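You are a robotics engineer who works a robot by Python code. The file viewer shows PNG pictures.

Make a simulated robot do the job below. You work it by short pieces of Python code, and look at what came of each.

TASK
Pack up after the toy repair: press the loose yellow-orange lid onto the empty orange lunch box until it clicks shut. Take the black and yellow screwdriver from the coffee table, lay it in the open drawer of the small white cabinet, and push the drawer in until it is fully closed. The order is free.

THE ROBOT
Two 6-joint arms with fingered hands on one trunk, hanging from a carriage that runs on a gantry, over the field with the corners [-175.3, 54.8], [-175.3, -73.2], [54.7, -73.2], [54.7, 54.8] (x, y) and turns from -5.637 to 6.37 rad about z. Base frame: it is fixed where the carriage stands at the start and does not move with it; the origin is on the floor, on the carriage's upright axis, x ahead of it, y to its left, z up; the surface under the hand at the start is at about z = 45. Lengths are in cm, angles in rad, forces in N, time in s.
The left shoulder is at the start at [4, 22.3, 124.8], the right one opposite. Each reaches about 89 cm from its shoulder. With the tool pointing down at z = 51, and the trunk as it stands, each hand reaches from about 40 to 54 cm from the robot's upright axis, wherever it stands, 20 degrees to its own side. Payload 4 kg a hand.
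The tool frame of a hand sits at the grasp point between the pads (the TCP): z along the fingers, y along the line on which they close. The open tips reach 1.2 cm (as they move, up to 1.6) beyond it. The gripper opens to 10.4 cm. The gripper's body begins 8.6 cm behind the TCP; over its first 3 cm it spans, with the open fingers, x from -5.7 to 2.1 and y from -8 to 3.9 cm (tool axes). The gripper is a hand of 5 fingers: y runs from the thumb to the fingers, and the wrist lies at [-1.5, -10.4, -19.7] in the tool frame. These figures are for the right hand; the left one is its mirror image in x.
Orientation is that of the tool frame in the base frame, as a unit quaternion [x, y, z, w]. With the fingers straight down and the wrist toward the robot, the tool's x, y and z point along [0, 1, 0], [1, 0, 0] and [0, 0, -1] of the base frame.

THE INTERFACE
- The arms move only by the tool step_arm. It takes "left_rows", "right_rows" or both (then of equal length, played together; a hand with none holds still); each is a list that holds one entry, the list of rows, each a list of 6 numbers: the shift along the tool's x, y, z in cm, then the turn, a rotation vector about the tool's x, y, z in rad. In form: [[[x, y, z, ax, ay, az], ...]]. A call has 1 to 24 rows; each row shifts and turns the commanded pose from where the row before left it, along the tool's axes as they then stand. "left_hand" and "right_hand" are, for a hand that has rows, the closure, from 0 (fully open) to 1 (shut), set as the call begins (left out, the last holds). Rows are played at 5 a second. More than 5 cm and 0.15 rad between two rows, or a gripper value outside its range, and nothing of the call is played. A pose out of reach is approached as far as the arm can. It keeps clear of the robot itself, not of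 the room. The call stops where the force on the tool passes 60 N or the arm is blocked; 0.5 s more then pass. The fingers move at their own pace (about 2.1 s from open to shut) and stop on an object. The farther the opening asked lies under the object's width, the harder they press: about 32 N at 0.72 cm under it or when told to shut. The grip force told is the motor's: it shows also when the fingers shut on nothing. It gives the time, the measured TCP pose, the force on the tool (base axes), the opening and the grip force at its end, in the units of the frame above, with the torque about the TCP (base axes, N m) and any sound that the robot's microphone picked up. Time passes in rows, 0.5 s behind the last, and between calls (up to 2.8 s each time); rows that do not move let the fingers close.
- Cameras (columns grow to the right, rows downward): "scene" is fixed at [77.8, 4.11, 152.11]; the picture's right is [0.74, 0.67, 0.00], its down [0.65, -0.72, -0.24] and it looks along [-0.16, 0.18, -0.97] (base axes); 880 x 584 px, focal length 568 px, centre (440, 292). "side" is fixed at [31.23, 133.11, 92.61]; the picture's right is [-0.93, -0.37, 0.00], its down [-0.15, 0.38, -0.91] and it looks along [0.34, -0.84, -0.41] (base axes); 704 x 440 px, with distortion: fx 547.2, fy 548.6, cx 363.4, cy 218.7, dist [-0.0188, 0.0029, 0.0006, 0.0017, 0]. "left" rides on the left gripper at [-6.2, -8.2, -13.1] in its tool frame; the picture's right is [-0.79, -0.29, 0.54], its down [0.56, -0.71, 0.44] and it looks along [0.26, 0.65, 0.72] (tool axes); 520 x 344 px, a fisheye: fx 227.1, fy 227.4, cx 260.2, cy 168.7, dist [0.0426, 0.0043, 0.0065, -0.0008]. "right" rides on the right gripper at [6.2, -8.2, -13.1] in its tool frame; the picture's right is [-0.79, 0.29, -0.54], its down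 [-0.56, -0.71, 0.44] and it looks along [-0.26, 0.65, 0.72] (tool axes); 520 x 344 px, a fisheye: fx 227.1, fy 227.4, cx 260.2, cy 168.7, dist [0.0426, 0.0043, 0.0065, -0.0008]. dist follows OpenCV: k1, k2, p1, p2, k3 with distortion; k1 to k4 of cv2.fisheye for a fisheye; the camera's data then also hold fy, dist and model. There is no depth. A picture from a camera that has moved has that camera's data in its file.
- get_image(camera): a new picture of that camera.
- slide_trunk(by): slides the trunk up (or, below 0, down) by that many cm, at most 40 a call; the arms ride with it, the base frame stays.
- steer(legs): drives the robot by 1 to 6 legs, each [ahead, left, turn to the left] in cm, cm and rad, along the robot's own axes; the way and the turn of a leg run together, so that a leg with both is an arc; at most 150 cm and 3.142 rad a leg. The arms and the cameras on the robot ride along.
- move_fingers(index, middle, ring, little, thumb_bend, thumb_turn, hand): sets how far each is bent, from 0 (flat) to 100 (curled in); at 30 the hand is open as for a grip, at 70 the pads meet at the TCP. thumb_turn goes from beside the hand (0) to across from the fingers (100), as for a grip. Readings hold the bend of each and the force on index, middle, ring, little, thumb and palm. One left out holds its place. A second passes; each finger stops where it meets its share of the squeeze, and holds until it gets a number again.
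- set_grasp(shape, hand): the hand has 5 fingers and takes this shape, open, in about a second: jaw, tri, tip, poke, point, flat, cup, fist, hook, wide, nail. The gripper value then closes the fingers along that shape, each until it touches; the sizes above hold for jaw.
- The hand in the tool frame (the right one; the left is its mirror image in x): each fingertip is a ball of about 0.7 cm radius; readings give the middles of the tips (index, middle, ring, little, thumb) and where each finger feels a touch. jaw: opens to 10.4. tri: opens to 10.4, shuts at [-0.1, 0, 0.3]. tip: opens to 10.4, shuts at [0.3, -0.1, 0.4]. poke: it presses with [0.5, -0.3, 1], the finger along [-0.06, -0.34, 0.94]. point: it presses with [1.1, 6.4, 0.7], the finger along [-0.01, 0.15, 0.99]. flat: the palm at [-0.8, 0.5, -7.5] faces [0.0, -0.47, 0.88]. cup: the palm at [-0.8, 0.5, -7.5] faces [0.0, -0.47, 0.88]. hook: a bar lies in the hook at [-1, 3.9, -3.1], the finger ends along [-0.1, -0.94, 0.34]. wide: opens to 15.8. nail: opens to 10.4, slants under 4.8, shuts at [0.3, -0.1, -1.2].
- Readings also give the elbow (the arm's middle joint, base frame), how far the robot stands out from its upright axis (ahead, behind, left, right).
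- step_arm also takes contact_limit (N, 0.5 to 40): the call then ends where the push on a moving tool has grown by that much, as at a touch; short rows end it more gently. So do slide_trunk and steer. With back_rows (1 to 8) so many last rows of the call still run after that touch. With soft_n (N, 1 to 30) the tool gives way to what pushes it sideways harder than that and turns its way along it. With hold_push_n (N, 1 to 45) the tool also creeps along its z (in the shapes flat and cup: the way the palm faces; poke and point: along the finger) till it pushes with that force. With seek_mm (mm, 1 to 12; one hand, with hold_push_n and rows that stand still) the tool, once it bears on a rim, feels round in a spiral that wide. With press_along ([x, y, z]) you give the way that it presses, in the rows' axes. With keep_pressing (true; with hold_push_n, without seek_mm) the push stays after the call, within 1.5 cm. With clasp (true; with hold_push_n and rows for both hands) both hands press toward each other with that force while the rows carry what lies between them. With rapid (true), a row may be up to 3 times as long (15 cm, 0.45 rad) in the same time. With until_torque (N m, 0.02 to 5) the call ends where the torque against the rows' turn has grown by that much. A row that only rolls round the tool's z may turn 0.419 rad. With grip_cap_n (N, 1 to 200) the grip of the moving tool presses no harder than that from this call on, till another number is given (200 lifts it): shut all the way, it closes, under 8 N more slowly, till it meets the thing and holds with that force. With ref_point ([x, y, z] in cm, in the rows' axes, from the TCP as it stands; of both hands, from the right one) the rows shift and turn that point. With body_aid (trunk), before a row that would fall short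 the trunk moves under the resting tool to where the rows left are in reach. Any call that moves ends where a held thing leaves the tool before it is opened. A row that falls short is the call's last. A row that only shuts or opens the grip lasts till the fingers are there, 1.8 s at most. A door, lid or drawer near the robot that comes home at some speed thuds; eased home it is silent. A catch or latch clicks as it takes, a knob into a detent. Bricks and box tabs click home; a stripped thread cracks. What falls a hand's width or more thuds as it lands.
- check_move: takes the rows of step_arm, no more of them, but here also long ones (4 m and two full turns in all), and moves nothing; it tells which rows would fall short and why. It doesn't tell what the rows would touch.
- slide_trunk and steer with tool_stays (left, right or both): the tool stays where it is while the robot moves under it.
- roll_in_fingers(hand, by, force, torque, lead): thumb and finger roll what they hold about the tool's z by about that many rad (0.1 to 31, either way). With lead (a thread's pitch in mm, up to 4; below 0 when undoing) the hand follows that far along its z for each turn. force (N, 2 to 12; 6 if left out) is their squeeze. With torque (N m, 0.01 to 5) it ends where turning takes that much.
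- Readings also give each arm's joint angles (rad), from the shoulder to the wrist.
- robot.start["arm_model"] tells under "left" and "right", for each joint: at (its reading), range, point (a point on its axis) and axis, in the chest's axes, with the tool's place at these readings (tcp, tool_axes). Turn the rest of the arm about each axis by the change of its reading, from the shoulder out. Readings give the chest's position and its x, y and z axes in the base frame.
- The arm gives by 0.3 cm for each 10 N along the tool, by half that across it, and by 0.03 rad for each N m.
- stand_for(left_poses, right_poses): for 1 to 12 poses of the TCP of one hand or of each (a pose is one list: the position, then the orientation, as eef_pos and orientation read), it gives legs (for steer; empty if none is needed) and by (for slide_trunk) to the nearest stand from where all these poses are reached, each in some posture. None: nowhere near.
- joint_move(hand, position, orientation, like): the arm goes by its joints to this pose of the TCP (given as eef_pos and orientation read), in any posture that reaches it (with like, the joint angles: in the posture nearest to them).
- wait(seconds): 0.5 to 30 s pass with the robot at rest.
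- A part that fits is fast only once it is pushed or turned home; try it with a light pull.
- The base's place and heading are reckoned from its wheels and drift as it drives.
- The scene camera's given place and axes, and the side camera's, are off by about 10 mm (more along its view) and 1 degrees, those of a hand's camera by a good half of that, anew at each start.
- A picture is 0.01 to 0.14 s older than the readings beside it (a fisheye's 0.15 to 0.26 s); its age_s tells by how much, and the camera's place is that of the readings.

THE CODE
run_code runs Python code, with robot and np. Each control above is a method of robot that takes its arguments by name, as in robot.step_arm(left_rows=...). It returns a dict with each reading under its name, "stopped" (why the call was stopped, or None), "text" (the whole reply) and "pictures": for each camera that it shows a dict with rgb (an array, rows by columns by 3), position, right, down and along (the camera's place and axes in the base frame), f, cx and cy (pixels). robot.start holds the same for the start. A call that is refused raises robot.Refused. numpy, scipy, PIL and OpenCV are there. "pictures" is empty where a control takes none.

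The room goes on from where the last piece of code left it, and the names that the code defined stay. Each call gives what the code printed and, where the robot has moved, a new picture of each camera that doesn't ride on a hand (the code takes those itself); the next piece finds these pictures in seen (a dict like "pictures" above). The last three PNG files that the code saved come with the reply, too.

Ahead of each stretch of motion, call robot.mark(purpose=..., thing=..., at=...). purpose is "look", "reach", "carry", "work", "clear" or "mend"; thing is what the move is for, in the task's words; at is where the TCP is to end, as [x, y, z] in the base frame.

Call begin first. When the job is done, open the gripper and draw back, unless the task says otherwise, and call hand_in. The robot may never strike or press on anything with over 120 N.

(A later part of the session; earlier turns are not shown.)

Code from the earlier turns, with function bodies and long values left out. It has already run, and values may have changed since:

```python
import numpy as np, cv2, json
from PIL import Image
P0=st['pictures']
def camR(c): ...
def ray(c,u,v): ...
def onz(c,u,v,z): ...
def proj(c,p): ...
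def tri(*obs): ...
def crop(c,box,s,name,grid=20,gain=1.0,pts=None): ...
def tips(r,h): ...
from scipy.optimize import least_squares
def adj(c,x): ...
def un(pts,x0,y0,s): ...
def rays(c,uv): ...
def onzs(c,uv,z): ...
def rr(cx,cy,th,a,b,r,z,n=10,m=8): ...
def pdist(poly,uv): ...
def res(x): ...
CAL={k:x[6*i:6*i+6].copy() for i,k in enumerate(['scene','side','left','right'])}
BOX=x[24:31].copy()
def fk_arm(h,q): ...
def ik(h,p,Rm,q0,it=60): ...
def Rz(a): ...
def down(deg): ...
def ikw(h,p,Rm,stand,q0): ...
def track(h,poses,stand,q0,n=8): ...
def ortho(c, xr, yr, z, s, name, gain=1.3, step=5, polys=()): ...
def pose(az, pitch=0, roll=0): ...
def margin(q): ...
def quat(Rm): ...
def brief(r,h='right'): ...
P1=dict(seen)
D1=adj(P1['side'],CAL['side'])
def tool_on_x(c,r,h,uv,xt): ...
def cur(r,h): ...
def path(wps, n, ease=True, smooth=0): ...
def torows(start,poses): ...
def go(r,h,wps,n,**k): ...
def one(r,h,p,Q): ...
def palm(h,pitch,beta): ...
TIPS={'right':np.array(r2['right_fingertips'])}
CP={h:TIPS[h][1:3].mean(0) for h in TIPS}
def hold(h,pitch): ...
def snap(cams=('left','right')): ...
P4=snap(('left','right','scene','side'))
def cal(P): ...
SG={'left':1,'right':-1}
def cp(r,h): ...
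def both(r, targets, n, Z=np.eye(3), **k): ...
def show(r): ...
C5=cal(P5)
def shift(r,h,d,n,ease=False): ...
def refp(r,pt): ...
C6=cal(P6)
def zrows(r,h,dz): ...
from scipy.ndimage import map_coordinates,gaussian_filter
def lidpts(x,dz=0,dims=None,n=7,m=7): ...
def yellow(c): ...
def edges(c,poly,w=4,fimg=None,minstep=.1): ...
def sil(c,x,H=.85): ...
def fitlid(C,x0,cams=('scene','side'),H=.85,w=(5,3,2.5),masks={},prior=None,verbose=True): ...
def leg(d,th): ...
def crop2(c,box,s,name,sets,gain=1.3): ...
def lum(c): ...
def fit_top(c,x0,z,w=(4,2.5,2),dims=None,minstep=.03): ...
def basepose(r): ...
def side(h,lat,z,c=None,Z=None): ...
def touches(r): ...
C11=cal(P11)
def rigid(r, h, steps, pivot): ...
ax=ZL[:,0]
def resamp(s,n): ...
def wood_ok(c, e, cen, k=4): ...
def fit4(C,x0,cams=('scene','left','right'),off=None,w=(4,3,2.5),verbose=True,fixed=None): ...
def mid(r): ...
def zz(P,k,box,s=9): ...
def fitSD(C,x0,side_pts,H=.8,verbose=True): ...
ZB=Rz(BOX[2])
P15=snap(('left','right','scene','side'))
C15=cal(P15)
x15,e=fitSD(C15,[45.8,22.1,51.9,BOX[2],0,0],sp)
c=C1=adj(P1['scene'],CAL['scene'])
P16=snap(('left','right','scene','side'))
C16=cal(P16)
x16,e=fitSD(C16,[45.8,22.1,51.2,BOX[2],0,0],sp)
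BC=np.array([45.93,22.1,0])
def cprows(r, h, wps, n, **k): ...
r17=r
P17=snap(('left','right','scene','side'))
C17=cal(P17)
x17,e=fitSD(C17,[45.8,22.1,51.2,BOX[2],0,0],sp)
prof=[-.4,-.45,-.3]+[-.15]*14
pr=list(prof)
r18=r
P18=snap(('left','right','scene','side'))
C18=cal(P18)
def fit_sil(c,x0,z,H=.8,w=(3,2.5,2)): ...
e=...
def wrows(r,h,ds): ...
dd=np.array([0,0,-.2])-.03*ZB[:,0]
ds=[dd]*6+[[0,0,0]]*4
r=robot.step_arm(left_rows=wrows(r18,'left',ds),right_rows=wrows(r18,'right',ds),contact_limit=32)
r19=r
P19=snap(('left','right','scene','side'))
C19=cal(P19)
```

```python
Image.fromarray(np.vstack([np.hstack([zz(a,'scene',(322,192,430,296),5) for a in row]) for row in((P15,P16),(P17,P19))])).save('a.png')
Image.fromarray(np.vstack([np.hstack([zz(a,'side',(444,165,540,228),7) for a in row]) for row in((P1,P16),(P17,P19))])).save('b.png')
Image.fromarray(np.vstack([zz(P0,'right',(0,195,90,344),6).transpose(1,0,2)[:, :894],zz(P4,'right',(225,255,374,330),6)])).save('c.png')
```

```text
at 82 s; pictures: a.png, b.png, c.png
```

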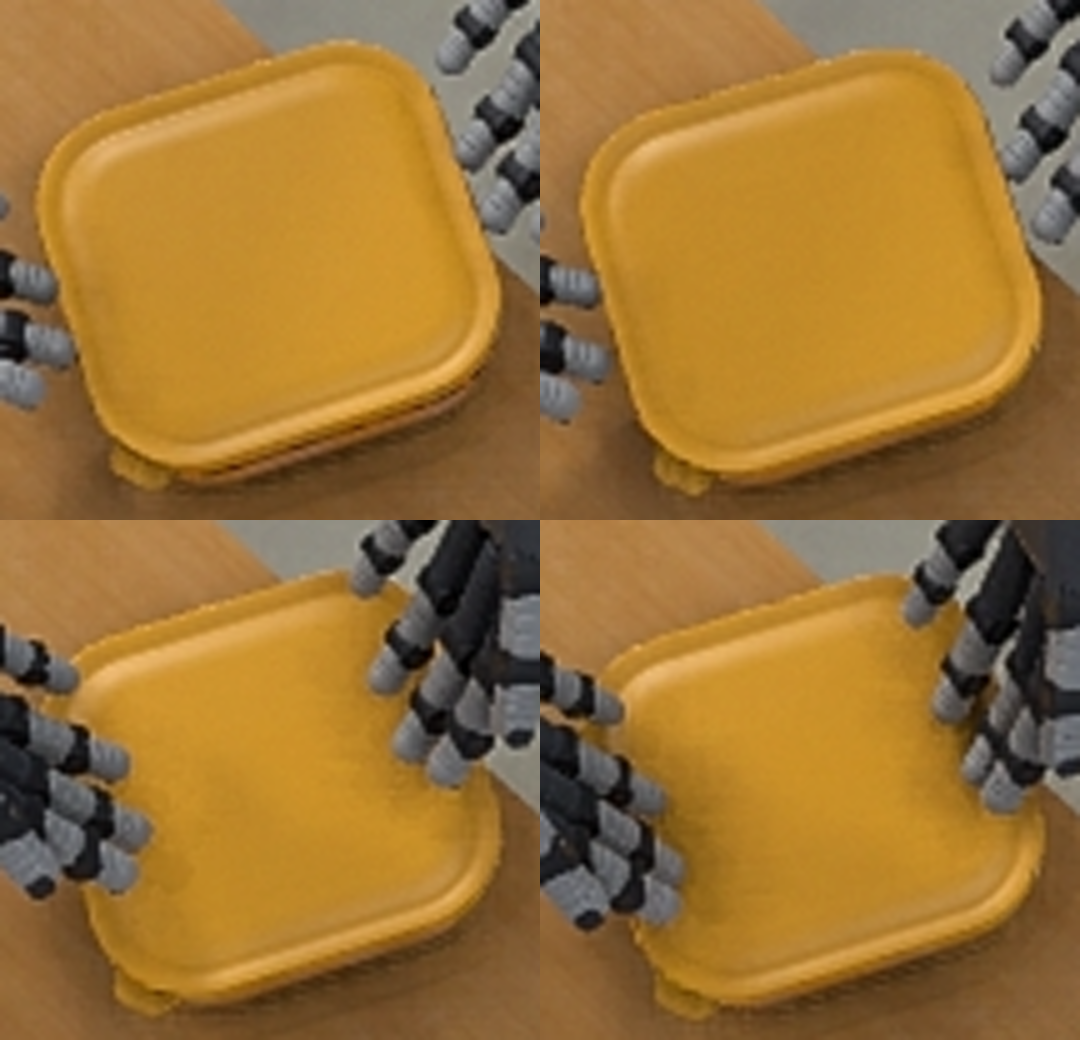

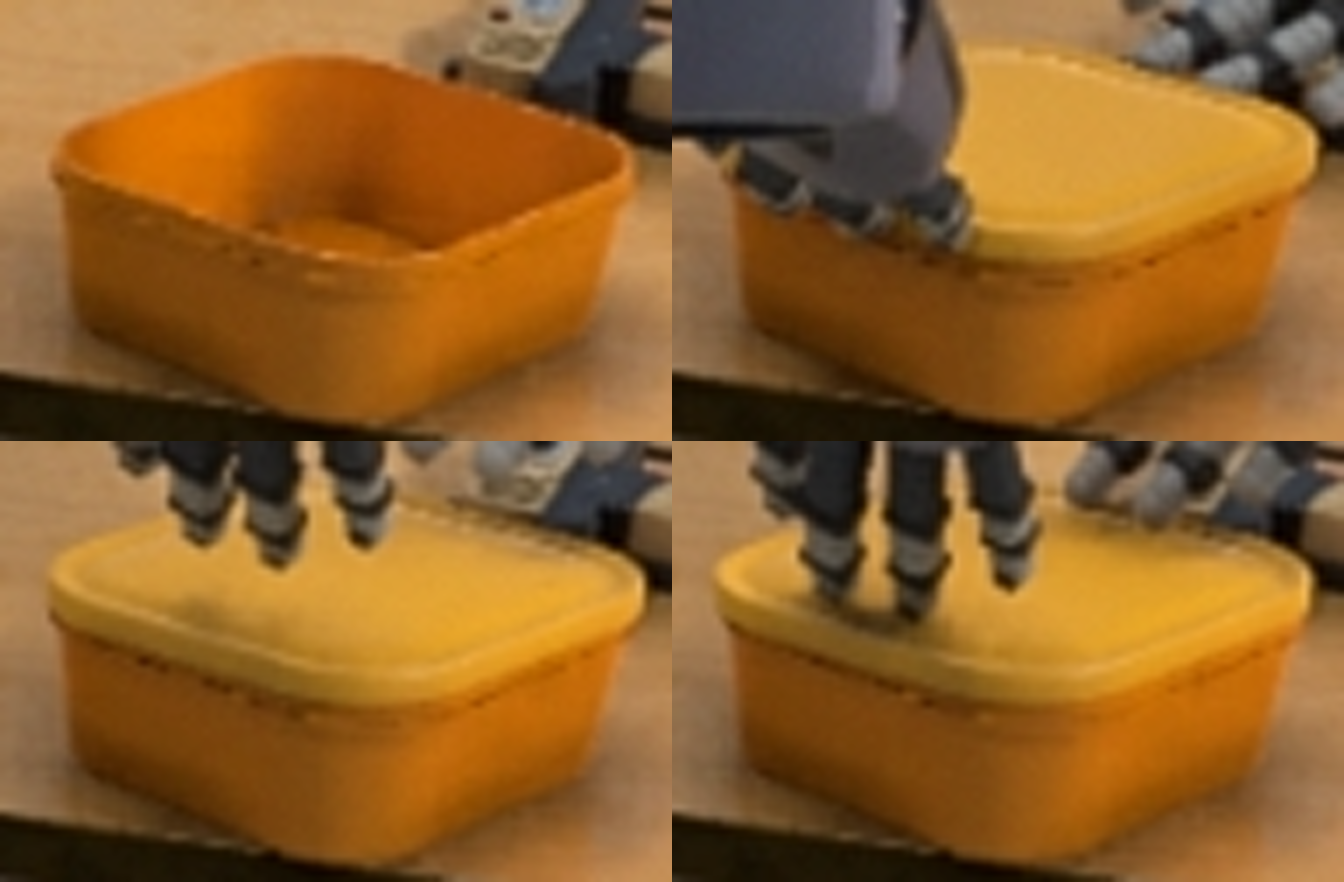

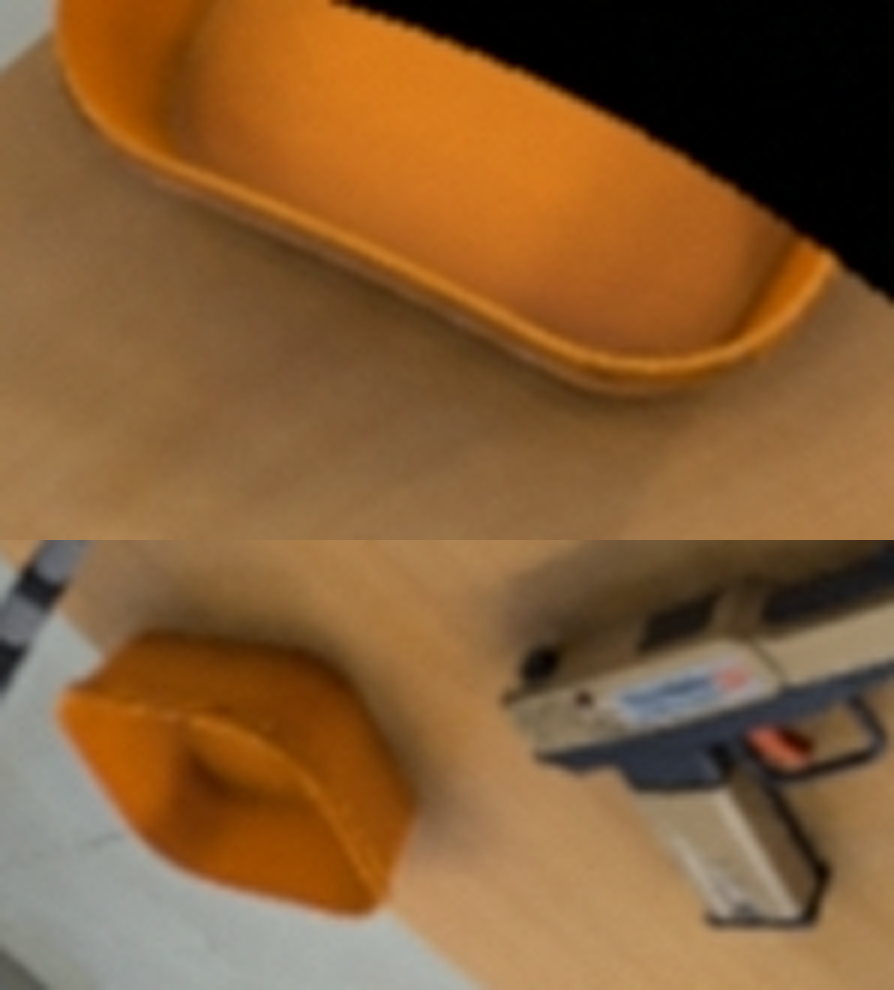

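```python
robot.mark(purpose='mend',thing='yellow-orange lid on the orange lunch box',at=[42,15.5,62])
HQ={h:hold(h,90) for h in TIPS}
rows={}
for h in SG:
    p,Q=cur(r19,h);c0=p+Q@CP[h]
    rows[h+'_rows']=cprows(r19,h,[(c0+[0,0,2.0]-.3*ZB[:,0],Q),(side(h,10.2,54,BC,ZB),ZB@HQ[h])],8,smooth=.8)
t=robot.check_move(**rows)['text'];print(t[:50]);assert 'short' not in t
r=robot.step_arm(**rows);show(r);r20=r
def avg(cam,n=4):
    Ps=[robot.get_image(camera=cam)['pictures'][cam] for _ in range(n)];c=dict(Ps[0]);c['rgb']=np.mean([p['rgb'] for p in Ps],0).round().astype(np.uint8);return c
P20={k:avg(k) for k in('left','right','scene','side')};C20=cal(P20)
crop(C20['scene'],(315,188,435,300),8,'a.png',grid=10,gain=1.3)
crop(C20['side'],(440,150,545,230),10,'b.png',grid=10,gain=1.3)
Image.fromarray(np.hstack([zz(P20,'left',(150,50,330,250),4),zz(P20,'right',(190,50,370,250),4)])).save('c.png')
```

```text
every row is in reach
left fingertips at the last 
stopped None t 84.2 {}
left tips [[51.87, 31.12, 53.2], [49.37, 32.14, 53.38]] F [-0.4, 0.3, 0.0] ff [0.0, 0.0, 0.1, 0.0, 0.1, 0.0] loc [[1.01, 10.85, -2.15], [3.48, 9.78, -2.39]]
right tips [[41.76, 12.07, 53.25], [39.43, 13.35, 53.2]] F [-0.3, 0.2, 0.0] ff [0.0, 0.0, 0.0, 0.1, 0.1, 0.1] loc [[-0.99, 10.59, -1.97], [-3.48, 9.75, -2.38]]
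at 84 s; pictures: scene, side, a.png, b.png, c.png
```

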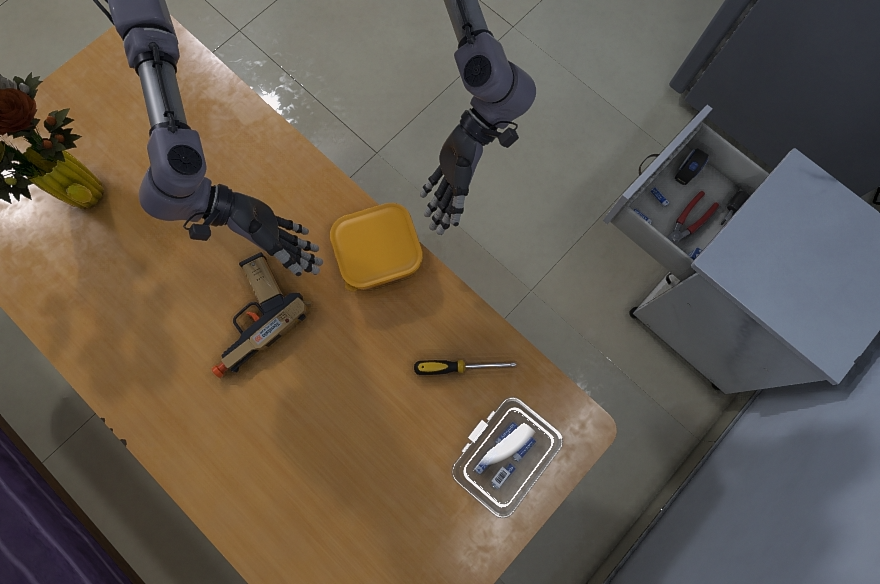

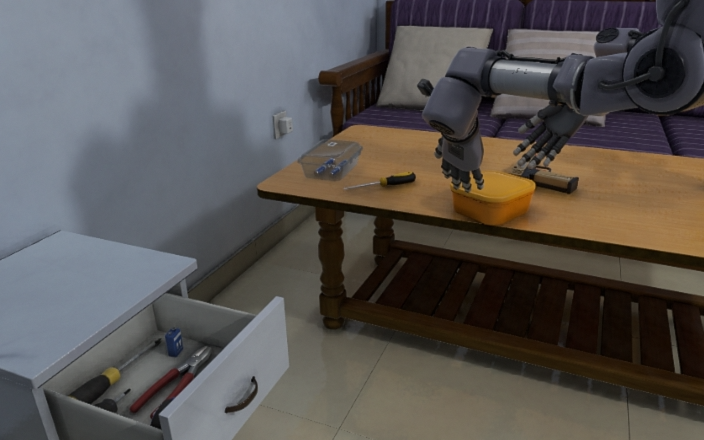

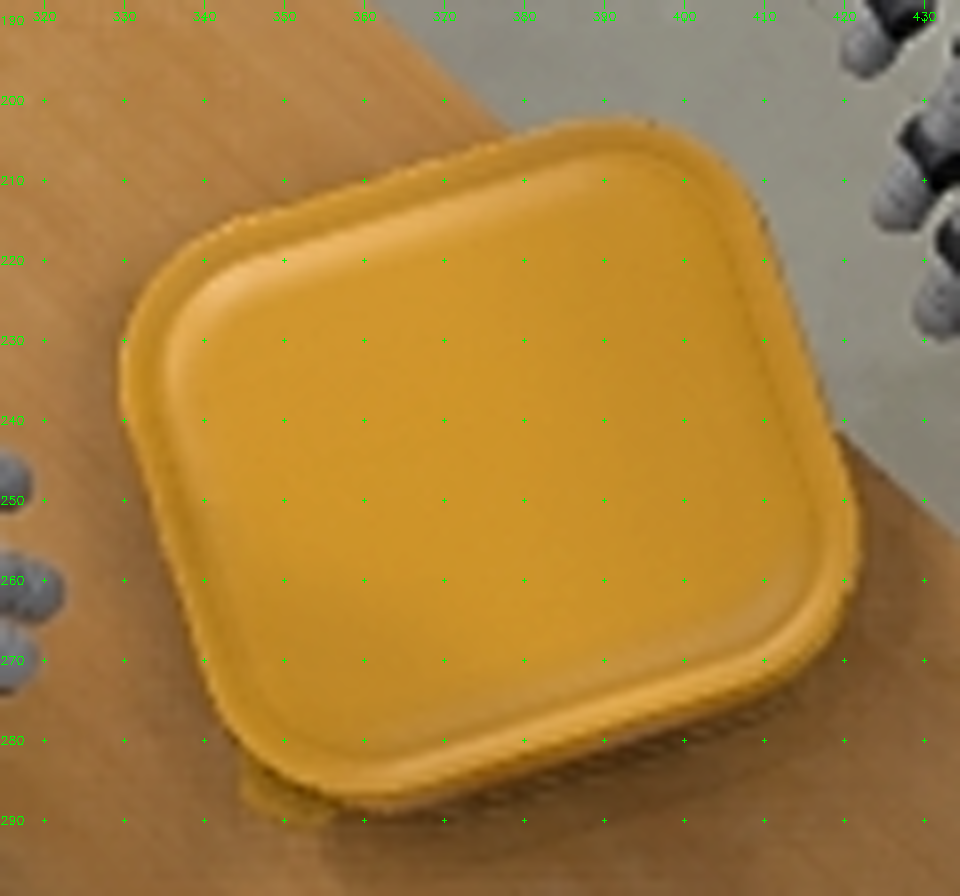

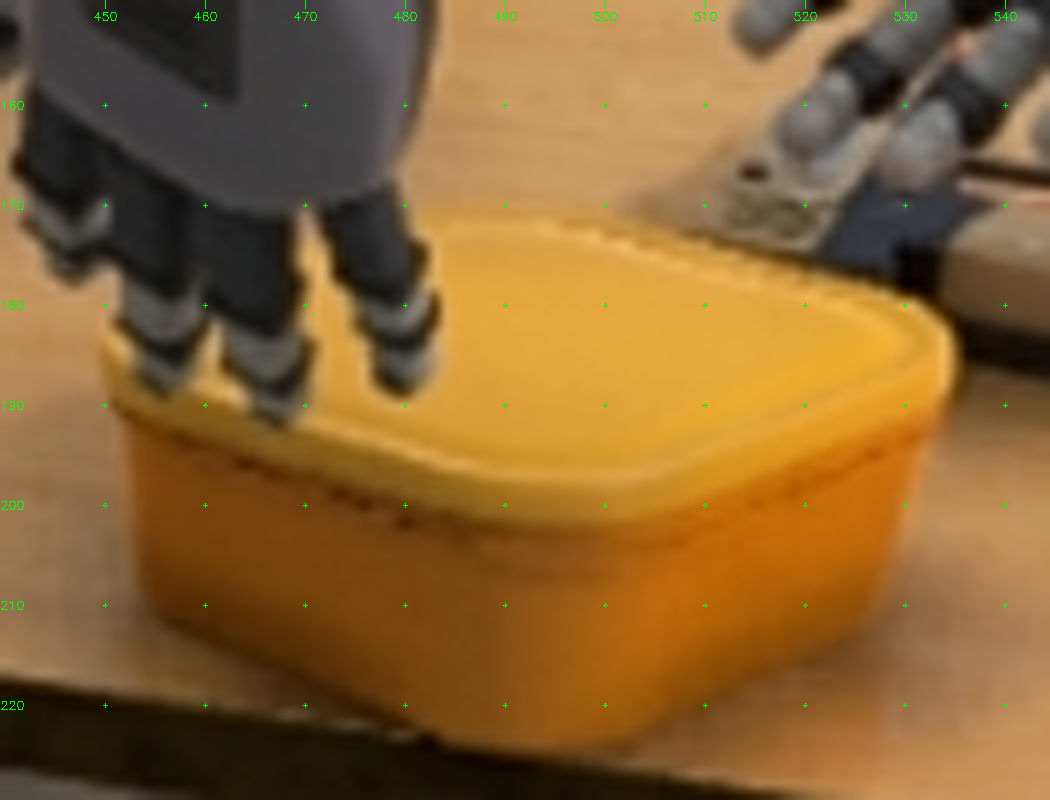

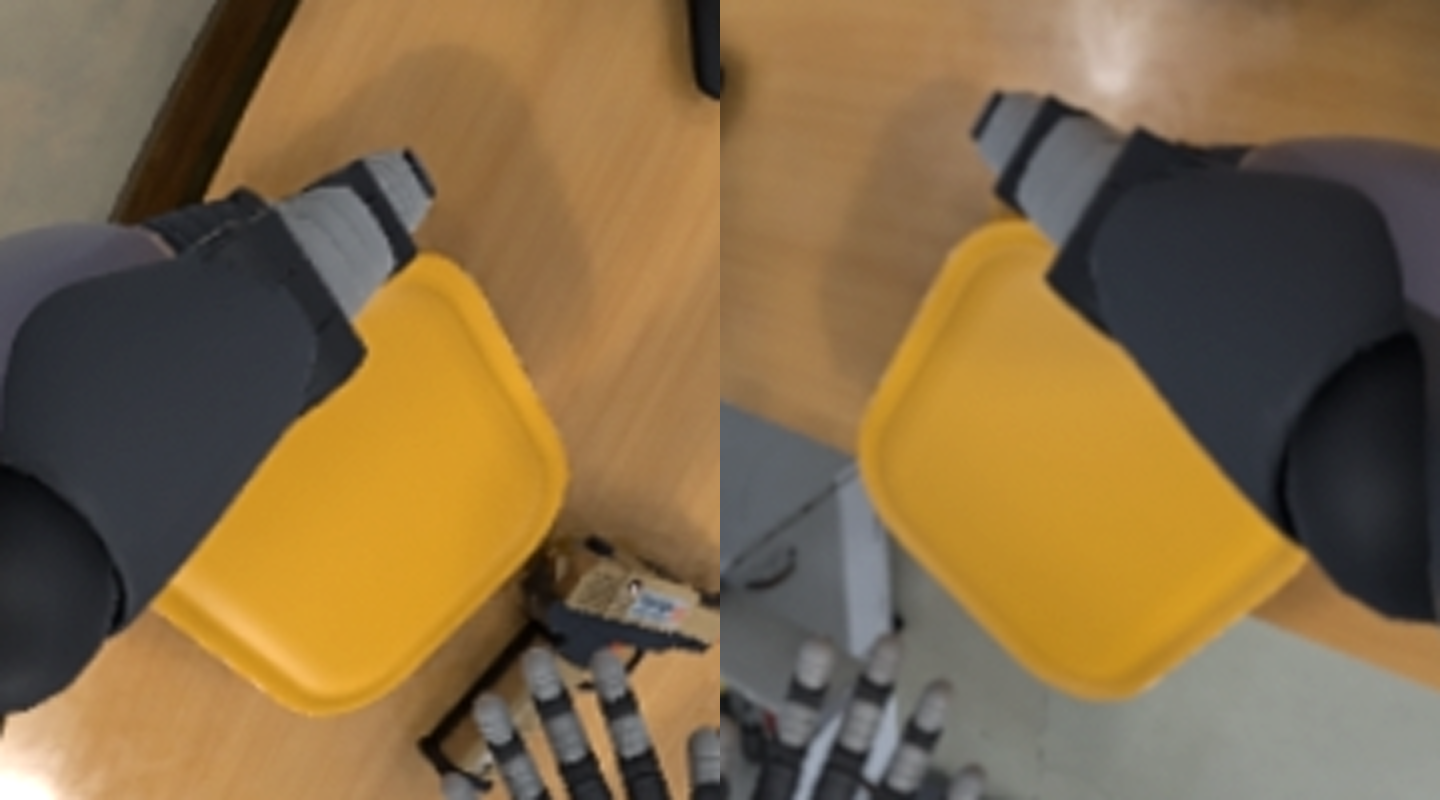

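```python
import matplotlib; matplotlib.use('Agg'); import matplotlib.pyplot as plt
def prof_(c,z,axis,rng,across):
    s=np.arange(rng[0],rng[1],.02);out=[]
    for a in np.linspace(*across,25):
        L_=np.c_[np.full(len(s),a),s] if axis==1 else np.c_[s,np.full(len(s),a)]
        W=np.c_[L_@ZB[:2,:2].T+BOX[:2],np.full(len(s),z)];uv=proj(c,W)
        out.append([map_coordinates(c['rgb'][...,k].astype(float),uv.T[::-1],order=3) for k in range(3)])
    return s,np.mean(out,0)
fig,ax=plt.subplots(3,2,figsize=(14,12))
for j,(axis,rng) in enumerate([(1,(-8.8,-6.2)),(1,(6.2,8.8)),(0,(-8.3,-5.7)),(0,(5.7,8.6))]):
    a=ax[j//2,j%2]
    for c,z,ls,nm in((C1,50.63,'--','box'),(C20['scene'],51.15,'-','lid')):
        s,v=prof_(c,z,axis,rng,(-2.5,2.5) if j!=1 else(-3,0))
        for k,col in enumerate('rgb'): a.plot(s,v[k],col+ls)
    a.grid();a.set_title(('y' if axis else 'x')+str(rng));a.set_xticks(np.arange(rng[0],rng[1],.2));a.tick_params(labelsize=7)
D1=adj(P1['side'],CAL['side'])
for j,(u0,u1,vb,vl) in enumerate([(445,458,(185,189),(183.5,187)),(528,541,(186,190),(184,188))]):
    a=ax[2,j];u=np.arange(u0,u1,.1)
    for c,vv,ls in((D1,vb,'--'),(C20['side'],vl,'-'),(C17['side'],vl,':')):
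        for k,col in enumerate('rgb'): a.plot(u,np.mean([map_coordinates(c['rgb'][...,k].astype(float),[np.full(len(u),v),u],order=3) for v in np.linspace(*vv,7)],0),col+ls)
    a.grid();a.set_xticks(np.arange(u0,u1))
plt.tight_layout();plt.savefig('a.png',dpi=90);plt.close()
fit_sil(C20['scene'],[45.8,22.1,BOX[2]],51.35);fit_top(C20['scene'],[45.8,22.1,BOX[2]],51.25)
for cams in(('left',),('right',)): fit4(C20,[45.9,22,51.3,BOX[2],0,0],cams,w=(6,4,3,2.5))
```

```text
Traceback (most recent call last):
  File "code52", line 2, in <module>
    import matplotlib; matplotlib.use('Agg'); import matplotlib.pyplot as plt
    ^^^^^^^^^^^^^^^^^
ModuleNotFoundError: No module named 'matplotlib'
at 84 s; pictures: none, as the robot has not moved
```

```python
def prof_(c,z,axis,rng,across):
    s=np.arange(rng[0],rng[1],.02);out=[]
    for a in np.linspace(*across,25):
        L_=np.c_[np.full(len(s),a),s] if axis==1 else np.c_[s,np.full(len(s),a)]
        W=np.c_[L_@ZB[:2,:2].T+BOX[:2],np.full(len(s),z)];uv=proj(c,W)
        out.append([map_coordinates(c['rgb'][...,k].astype(float),uv.T[::-1],order=3) for k in range(3)])
    return s,np.mean(out,0)
def plot(curves,x0,x1,step,title,W=640,H=330):
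    im=np.full((H,W,3),255,np.uint8)
    for t in np.arange(x0,x1+1e-6,step):
        X=int((t-x0)/(x1-x0)*W);cv2.line(im,(X,0),(X,H),(215,215,215),1);cv2.putText(im,f'{t:.1f}' if step<1 else f'{t:.0f}',(X-14,H-4),0,.38,(0,0,0),1)
    for s,v,th in curves:
        for k,col in enumerate([(255,0,0),(0,160,0),(0,0,255)]):
            cv2.polylines(im,[np.c_[(s-x0)/(x1-x0)*W,H-20-v[k]*1.4].astype(np.int32)],False,col,th,cv2.LINE_AA)
    cv2.putText(im,title,(5,14),0,.5,(0,0,0),1);return im
ims=[]
for j,(axis,rng) in enumerate([(1,(-8.8,-6.2)),(1,(6.2,8.8)),(0,(-8.2,-5.6)),(0,(5.8,8.6))]):
    ims.append(plot([(*prof_(c,z,axis,rng,(-2.5,2.5) if j!=1 else(-3,0)),th) for c,z,th in((C1,50.63,1),(C20['scene'],51.15,2))],*rng,.2,'xy'[axis]+' thin=box thick=lid'))
D1=adj(P1['side'],CAL['side'])
for j,(u0,u1,vb,vl) in enumerate([(445,458,(185,189),(183.5,187)),(528,541,(186,190),(184,188))]):
    u=np.arange(u0,u1,.1)
    ims.append(plot([(u,[np.mean([map_coordinates(c['rgb'][...,k].astype(float),[np.full(len(u),v),u],order=3) for v in np.linspace(*vv,7)],0) for k in range(3)],th) for c,vv,th in((D1,vb,1),(C19['side'],vl,2))],u0,u1,1,'side'))
Image.fromarray(np.vstack([np.hstack(ims[i:i+2]) for i in(0,2,4)])).save('a.png')
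fit_sil(C20['scene'],[45.8,22.1,BOX[2]],51.35);fit_top(C20['scene'],[45.8,22.1,BOX[2]],51.25)
for cams in(('left',),('right',)): fit4(C20,[45.9,22,51.3,BOX[2],0,0],cams,w=(6,4,3,2.5))
```

```text
[45.87 21.97] -27.99 95 0.2
[45.89 21.95] yaw -27.63 size px 0.11 50 0.26
lid [46.16 22.05 51.37] yaw,pitch,roll [-28.36   1.7    0.17] {'left': (69, 0.12)}
lid [45.62 21.57 51.19] yaw,pitch,roll [-28.25   1.56  -0.21] {'right': (28, 0.1)}
at 84 s; pictures: a.png
```

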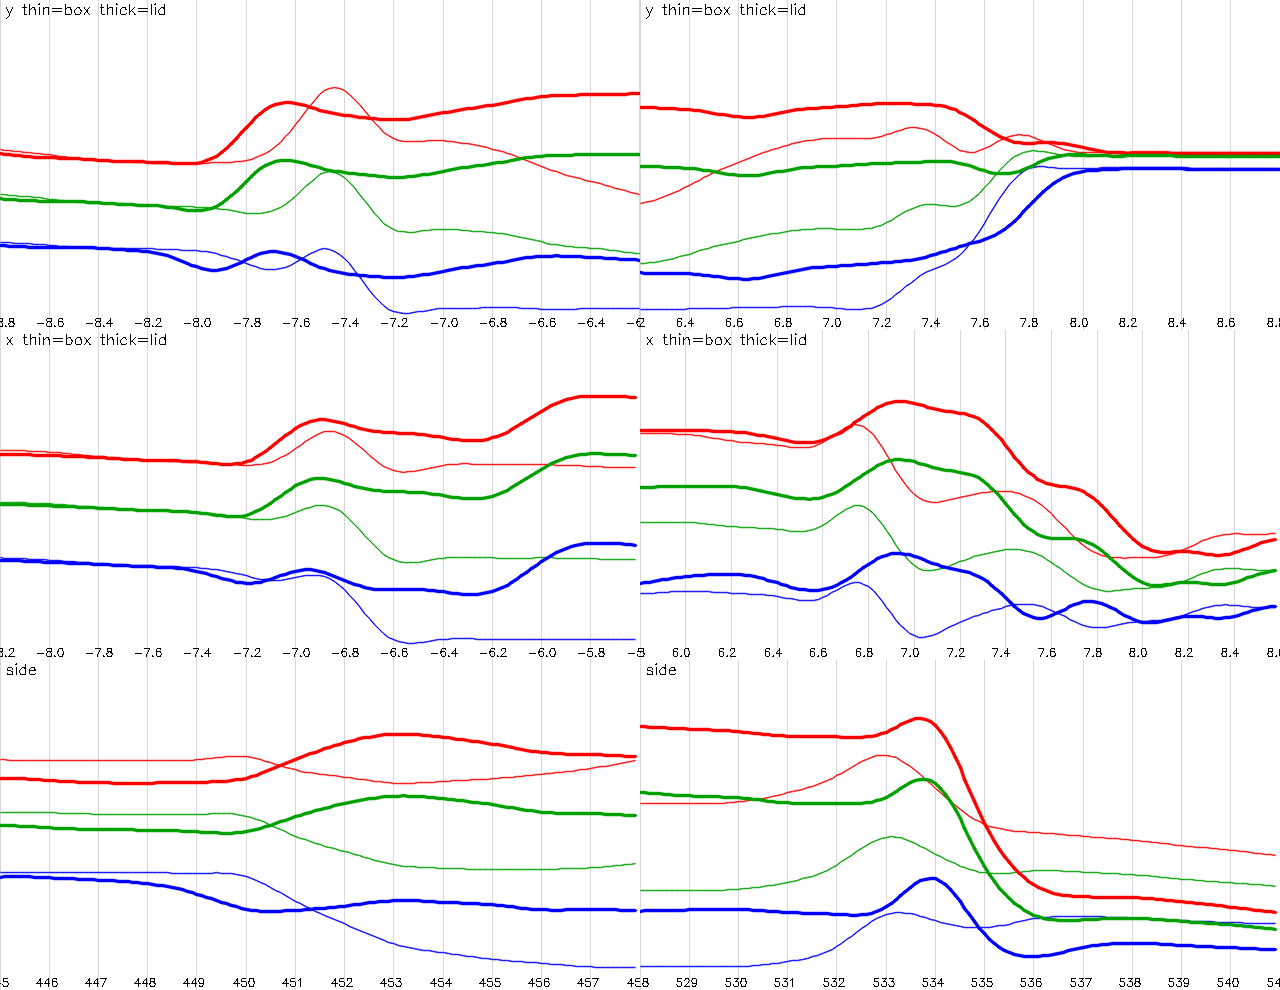

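```python
for h in TIPS: TIPS[h]=np.array(r20[h+'_fingertips']);CP[h]=TIPS[h][1:3].mean(0)
HQ={h:hold(h,90) for h in TIPS}
LC2=np.array([46.02,21.97,0])-1.2*ZB[:,0]
rows={h+'_rows':cprows(r20,h,[(side(h,9.3,51.3,LC2,ZB),ZB@HQ[h]),(side(h,8.5,51.1,LC2,ZB),ZB@HQ[h])],7,smooth=.4) for h in SG}
r=robot.step_arm(**rows);show(r)
Z7=[[[0.]*6]*8]
r=robot.step_arm(left_rows=Z7,right_rows=Z7,clasp=True,hold_push_n=6);show(r);touches(r);r21=r
P21=snap(('scene','side'));C21=cal(P21)
crop(C21['scene'],(315,188,435,300),8,'a.png',grid=10,gain=1.3)
crop(C21['side'],(440,150,545,230),10,'b.png',grid=10,gain=1.3)
fit_sil(C21['scene'],[45.8,22.1,BOX[2]],51.35);
```

```text
stopped None t 85.9 {'right_touch': [None, [-1.09, 10.64, -1.36], None, None, None]}
left tips [[50.12, 29.57, 50.98], [47.73, 30.84, 50.98]] F [0.7, 0.1, 0.3] ff [0.0, 0.2, 0.1, 0.0, 0.0, 0.0] loc [[1.01, 10.85, -2.15], [3.48, 9.78, -2.39]]
right tips [[42.26, 14.47, 51.15], [39.91, 15.72, 51.16]] F [-0.6, -0.1, 0.9] ff [0.0, 0.5, 0.0, 0.0, 0.1, 0.1] loc [[-0.99, 10.59, -1.97], [-3.48, 9.75, -2.38]]
stopped None t 88.0 {'left_mean force': [1.54, 3.53, 0.62], 'left_touch': [None, [1.08, 10.68, -1.7], [3.64, 9.73, -1.87], None, None], 'right_mean force': [-2.12, -3.42, 0.95], 'right_touch': [None, [-1.12, 10.73, -1.45], [-3.65, 9.68, -1.9], None, None]}
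left tips [[50.09, 29.28, 51.06], [47.73, 30.5, 50.99]] F [2.9, 5.3, 0.2] ff [0.1, 3.3, 2.9, 0.0, 0.0, 0.0] loc [[1.03, 10.77, -2.17], [3.48, 9.78, -2.39]]
right tips [[42.48, 14.58, 50.95], [40.1, 15.81, 50.98]] F [-2.3, -6.3, -0.2] ff [0.0, 3.6, 2.6, 0.1, 0.0, 0.1] loc [[-0.99, 10.7, -2.08], [-3.49, 9.83, -2.53]]
left 1 offset [-0.26 -0.4   0.05] down angle -6.0
left 2 offset [-0.35 -0.42 -0.03] down angle 3.0
right 1 offset [ 0.29  0.57 -0.08] down angle 7.0
right 2 offset [0.22 0.63 0.08] down angle -7.0
gap [16.55 16.56]
[45.87 22.04] -28.17 97 0.3
at 88 s; pictures: scene, side, a.png, b.png
```

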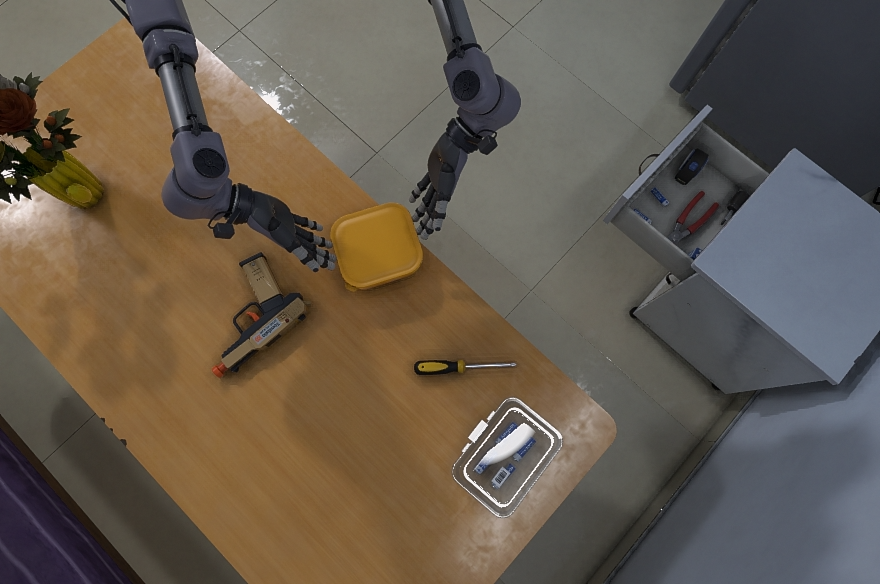

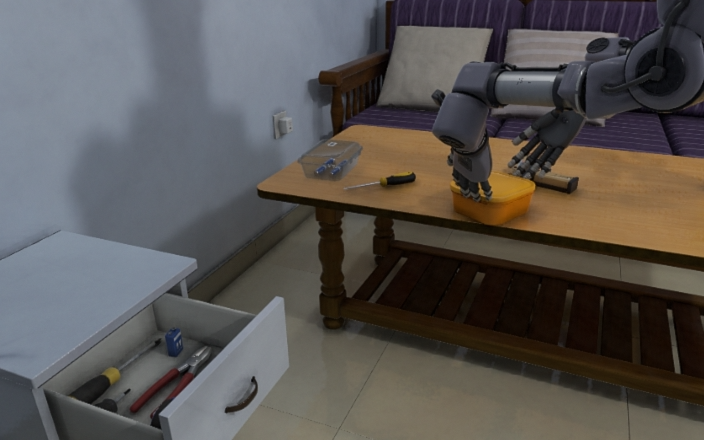

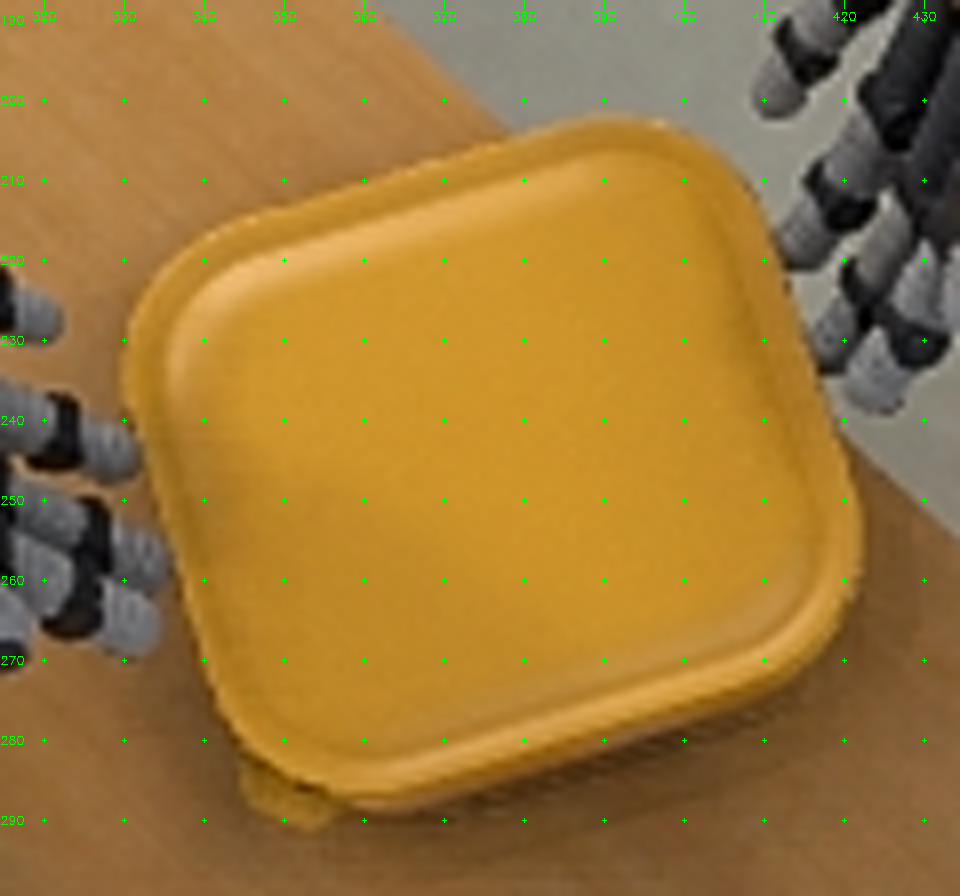

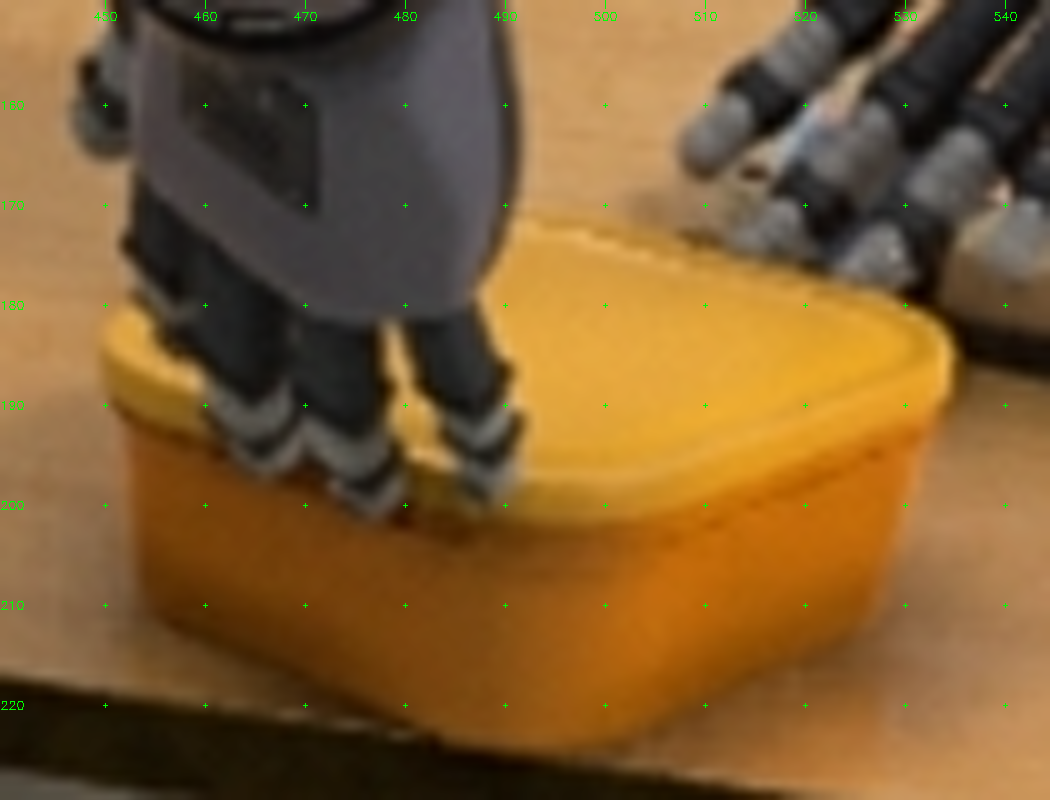

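```python
ds=[-.09*ZB[:,0]]*4+[[0,0,0]]*2
r=robot.step_arm(left_rows=wrows(r21,'left',ds),right_rows=wrows(r21,'right',ds),clasp=True,hold_push_n=6);show(r);r22=r
print('moved (box axes)',ZB.T@(mid(r22)-mid(r21)))
P22=snap(('scene','side','left','right'));C22=cal(P22)
crop(C22['scene'],(315,188,435,300),8,'a.png',grid=10,gain=1.3)
crop(C22['side'],(440,150,545,230),10,'b.png',grid=10,gain=1.3)
fit_sil(C22['scene'],[45.8,22.1,BOX[2]],51.35);
def boxedges(P):
    im=P['side']['rgb'].astype(float);f=(im[...,0]*0+im[...,1]+im[...,2]);out=[]
    for (u0,u1),sg in(((449,459),-1),((524,535),1)):
        u=np.arange(u0,u1,.05);vals=[]
        for v in(202,204,206,208):
            p=map_coordinates(gaussian_filter(f,.5),[np.full(len(u),v),u],order=3);g=sg*np.gradient(p);w=np.maximum(g-.5*g.max(),0);vals.append((w*u).sum()/w.sum())
        out.append(round(float(np.mean(vals)),2))
    return out
for nm,P in(('start',P1),('17',P17),('19',P19),('20',P20),('21',P21),('22',P22)): print(nm,boxedges(P))
```

```text
stopped None t 89.7 {'left_mean force': [3.42, 5.58, -0.09], 'left_touch': [None, [0.97, 10.63, -1.48], [3.62, 9.75, -1.71], None, None], 'right_mean force': [-3.54, -6.07, -0.5], 'right_touch': [None, [-1.05, 10.41, -1.33], [-3.57, 9.47, -1.58], None, None]}
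left tips [[49.81, 29.59, 51.08], [47.57, 31.0, 51.01]] F [3.4, 6.3, -0.4] ff [0.0, 5.8, 1.1, 0.1, 0.0, 0.1] loc [[1.06, 10.72, -1.95], [3.49, 9.75, -2.39]]
right tips [[41.83, 14.93, 51.19], [39.48, 16.35, 51.21]] F [-4.2, -6.5, -0.5] ff [0.0, 2.9, 4.2, 0.0, 0.0, 0.0] loc [[-0.94, 10.45, -1.85], [-3.53, 9.57, -2.13]]
moved (box axes) [-0.575  0.177  0.125]
[45.65 22.29] -29.12 98 0.23
start [453.43, 528.99]
17 [453.27, 528.6]
19 [453.13, 528.46]
20 [453.13, 528.61]
21 [453.05, 528.42]
22 [453.4, 528.88]
at 90 s; pictures: scene, side, a.png, b.png
```

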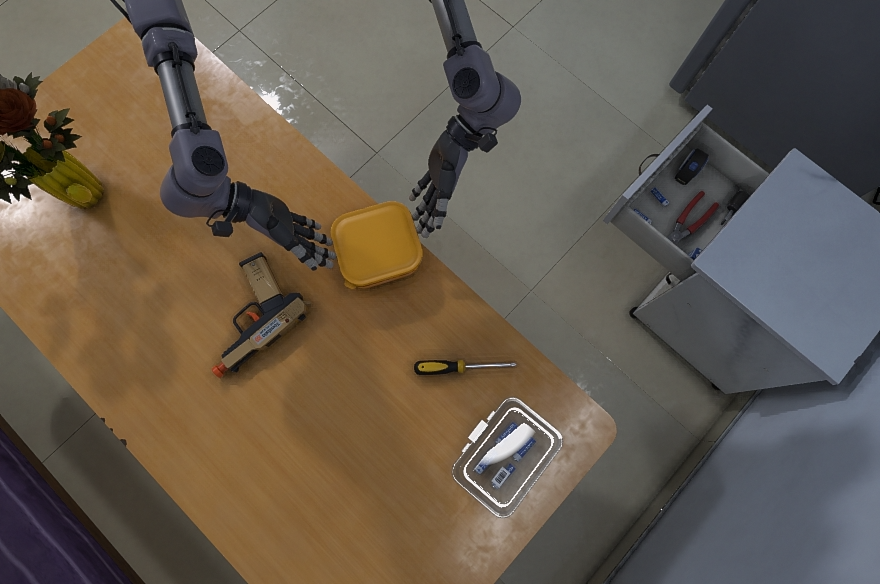

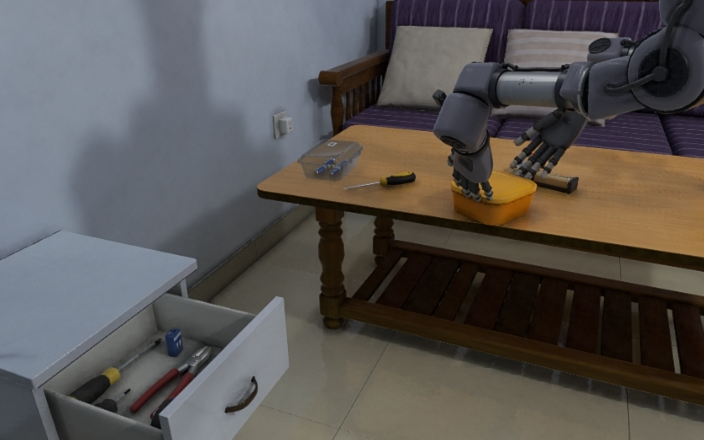

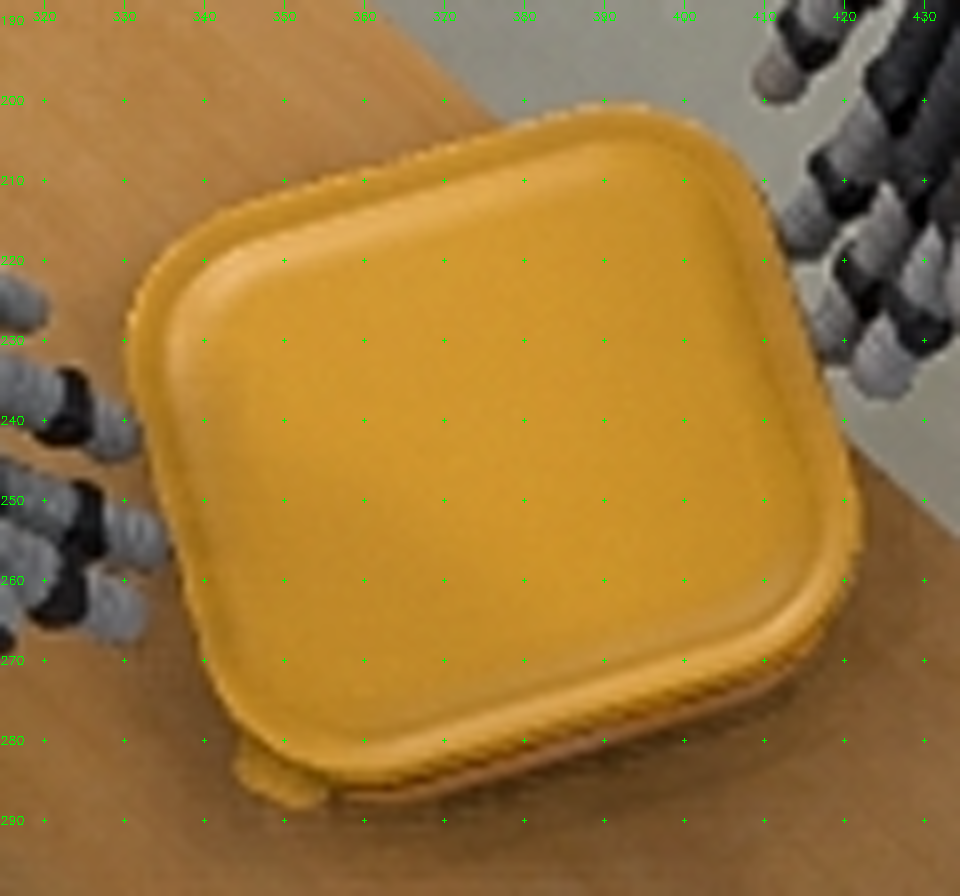

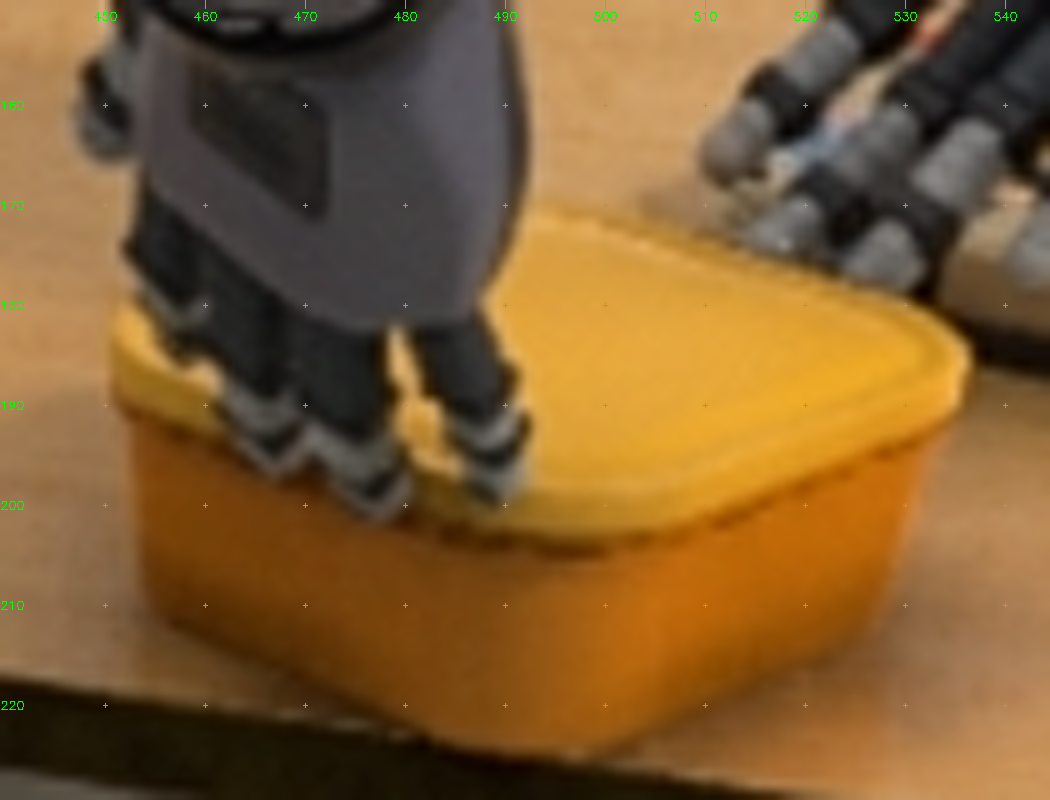

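```python
def fit_hand(C,k,x0,verbose=True):
    c=C[k];x=np.array(x0,float);im=c['rgb'].astype(float)
    fi=gaussian_filter((im[...,0]*.4+im[...,1]*.6-1.0*im[...,2])/255,.5);y_=yellow(c)
    for ww in(6,4,3,2.5):
        pl=resamp(proj(c,lidpts(x)),160);e,_=edges(c,pl,ww,fimg=fi,minstep=.04)
        n=e-pl.mean(0);n/=np.linalg.norm(n,axis=1)[:,None]
        outl=map_coordinates(im.mean(2),(e+3.5*n).T[::-1],order=1);ins=map_coordinates(y_,(e-4*n).T[::-1],order=1)
        # own hand hides the upper outer part of the picture
        u=e[:,0] if k=='right' else 520-e[:,0]+(3 if k=='left' else 0)
        own=(u-255)*0.75-(e[:,1]-112)*0.66>-3
        e=e[(ins>.5)&~own&(outl>60)]
        s=least_squares(lambda y:pdist(proj(c,lidpts(y)),e)/.4,x,loss='cauchy',x_scale=[1,1,1,.1,.1,.1]);x=s.x
    if verbose: print(k,np.round(x[:3],2),np.round(np.degrees(x[3:]),2),len(e),round(float(np.median(np.abs(s.fun)))*.4,2))
    return x,e
for nm,CC,x0_ in(('table5',C5,[69.6,-14.3,45.9,0,0,0]),('table6',C6,[69.6,-14.2,45.9,0,0,0]),('table11',C11,[67.7,-5.9,45.9,.16,0,0]),('15',C15,x15),('16',C16,x16),('17',C17,x17),('18',C18,x17),('19',C19,x17),('20',C20,x17),('22',C22,x17)):
    print(nm)
    for k in('left','right'): xx,e=fit_hand(CC,k,x0_)
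xl_,e1=fit_hand(C22,'left',x17,False);xr_,e2=fit_hand(C22,'right',x17,False)
crop2(C22['left'],(165,95,310,250),6,'a.png',[e1,proj(C22['left'],lidpts(xl_))])
crop2(C22['right'],(205,85,350,245),6,'b.png',[e2,proj(C22['right'],lidpts(xr_))])
```

```text
table5
left [ 69.9  -14.06  46.14] [ 0.14 -0.45 -0.61] 77 0.12
right [ 69.69 -14.46  45.97] [ 0.22 -0.21 -0.2 ] 77 0.12
table6
left [ 69.84 -14.11  46.03] [ 0.24 -0.34  0.71] 72 0.11
right [ 69.66 -14.61  45.91] [ 0.54 -0.14 -0.2 ] 79 0.11
table11
left [67.81 -5.76 46.04] [ 9.41 -0.34  1.68] 77 0.13
right [67.74 -6.13 46.01] [ 9.48 -0.22  0.56] 74 0.13
15
left [46.23 22.28 52.27] [-28.04  -1.4    0.3 ] 60 0.12
right [45.65 21.6  52.01] [-27.34  -1.54   2.06] 75 0.11
16
left [46.09 22.09 51.84] [-27.99   3.65   1.03] 61 0.12
right [45.88 21.73 51.46] [-27.97   3.35   1.58] 54 0.1
17
left [45.77 21.67 51.71] [-26.73   0.03   5.44] 54 0.16
right [45.67 21.59 51.2 ] [-28.38   1.52   1.2 ] 45 0.18
18
left [46.18 21.93 51.41] [-27.76   1.6    0.74] 47 0.16
right [46.02 21.91 51.43] [-28.09   1.29   0.08] 46 0.11
19
left [46.22 21.81 51.6 ] [-27.95   1.38   1.26] 49 0.23
right [45.88 21.63 51.34] [-27.69   1.65   1.93] 51 0.12
20
left [46.1  21.92 51.41] [-28.15   1.68   1.17] 81 0.13
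right [45.76 21.86 51.22] [-27.76   1.88  -0.65] 93 0.1
22
left [45.93 22.31 51.48] [-29.05  -0.35   0.75] 76 0.12
right [45.69 22.09 51.34] [-28.87   0.02  -0.55] 91 0.11
at 90 s; pictures: a.png, b.png
```

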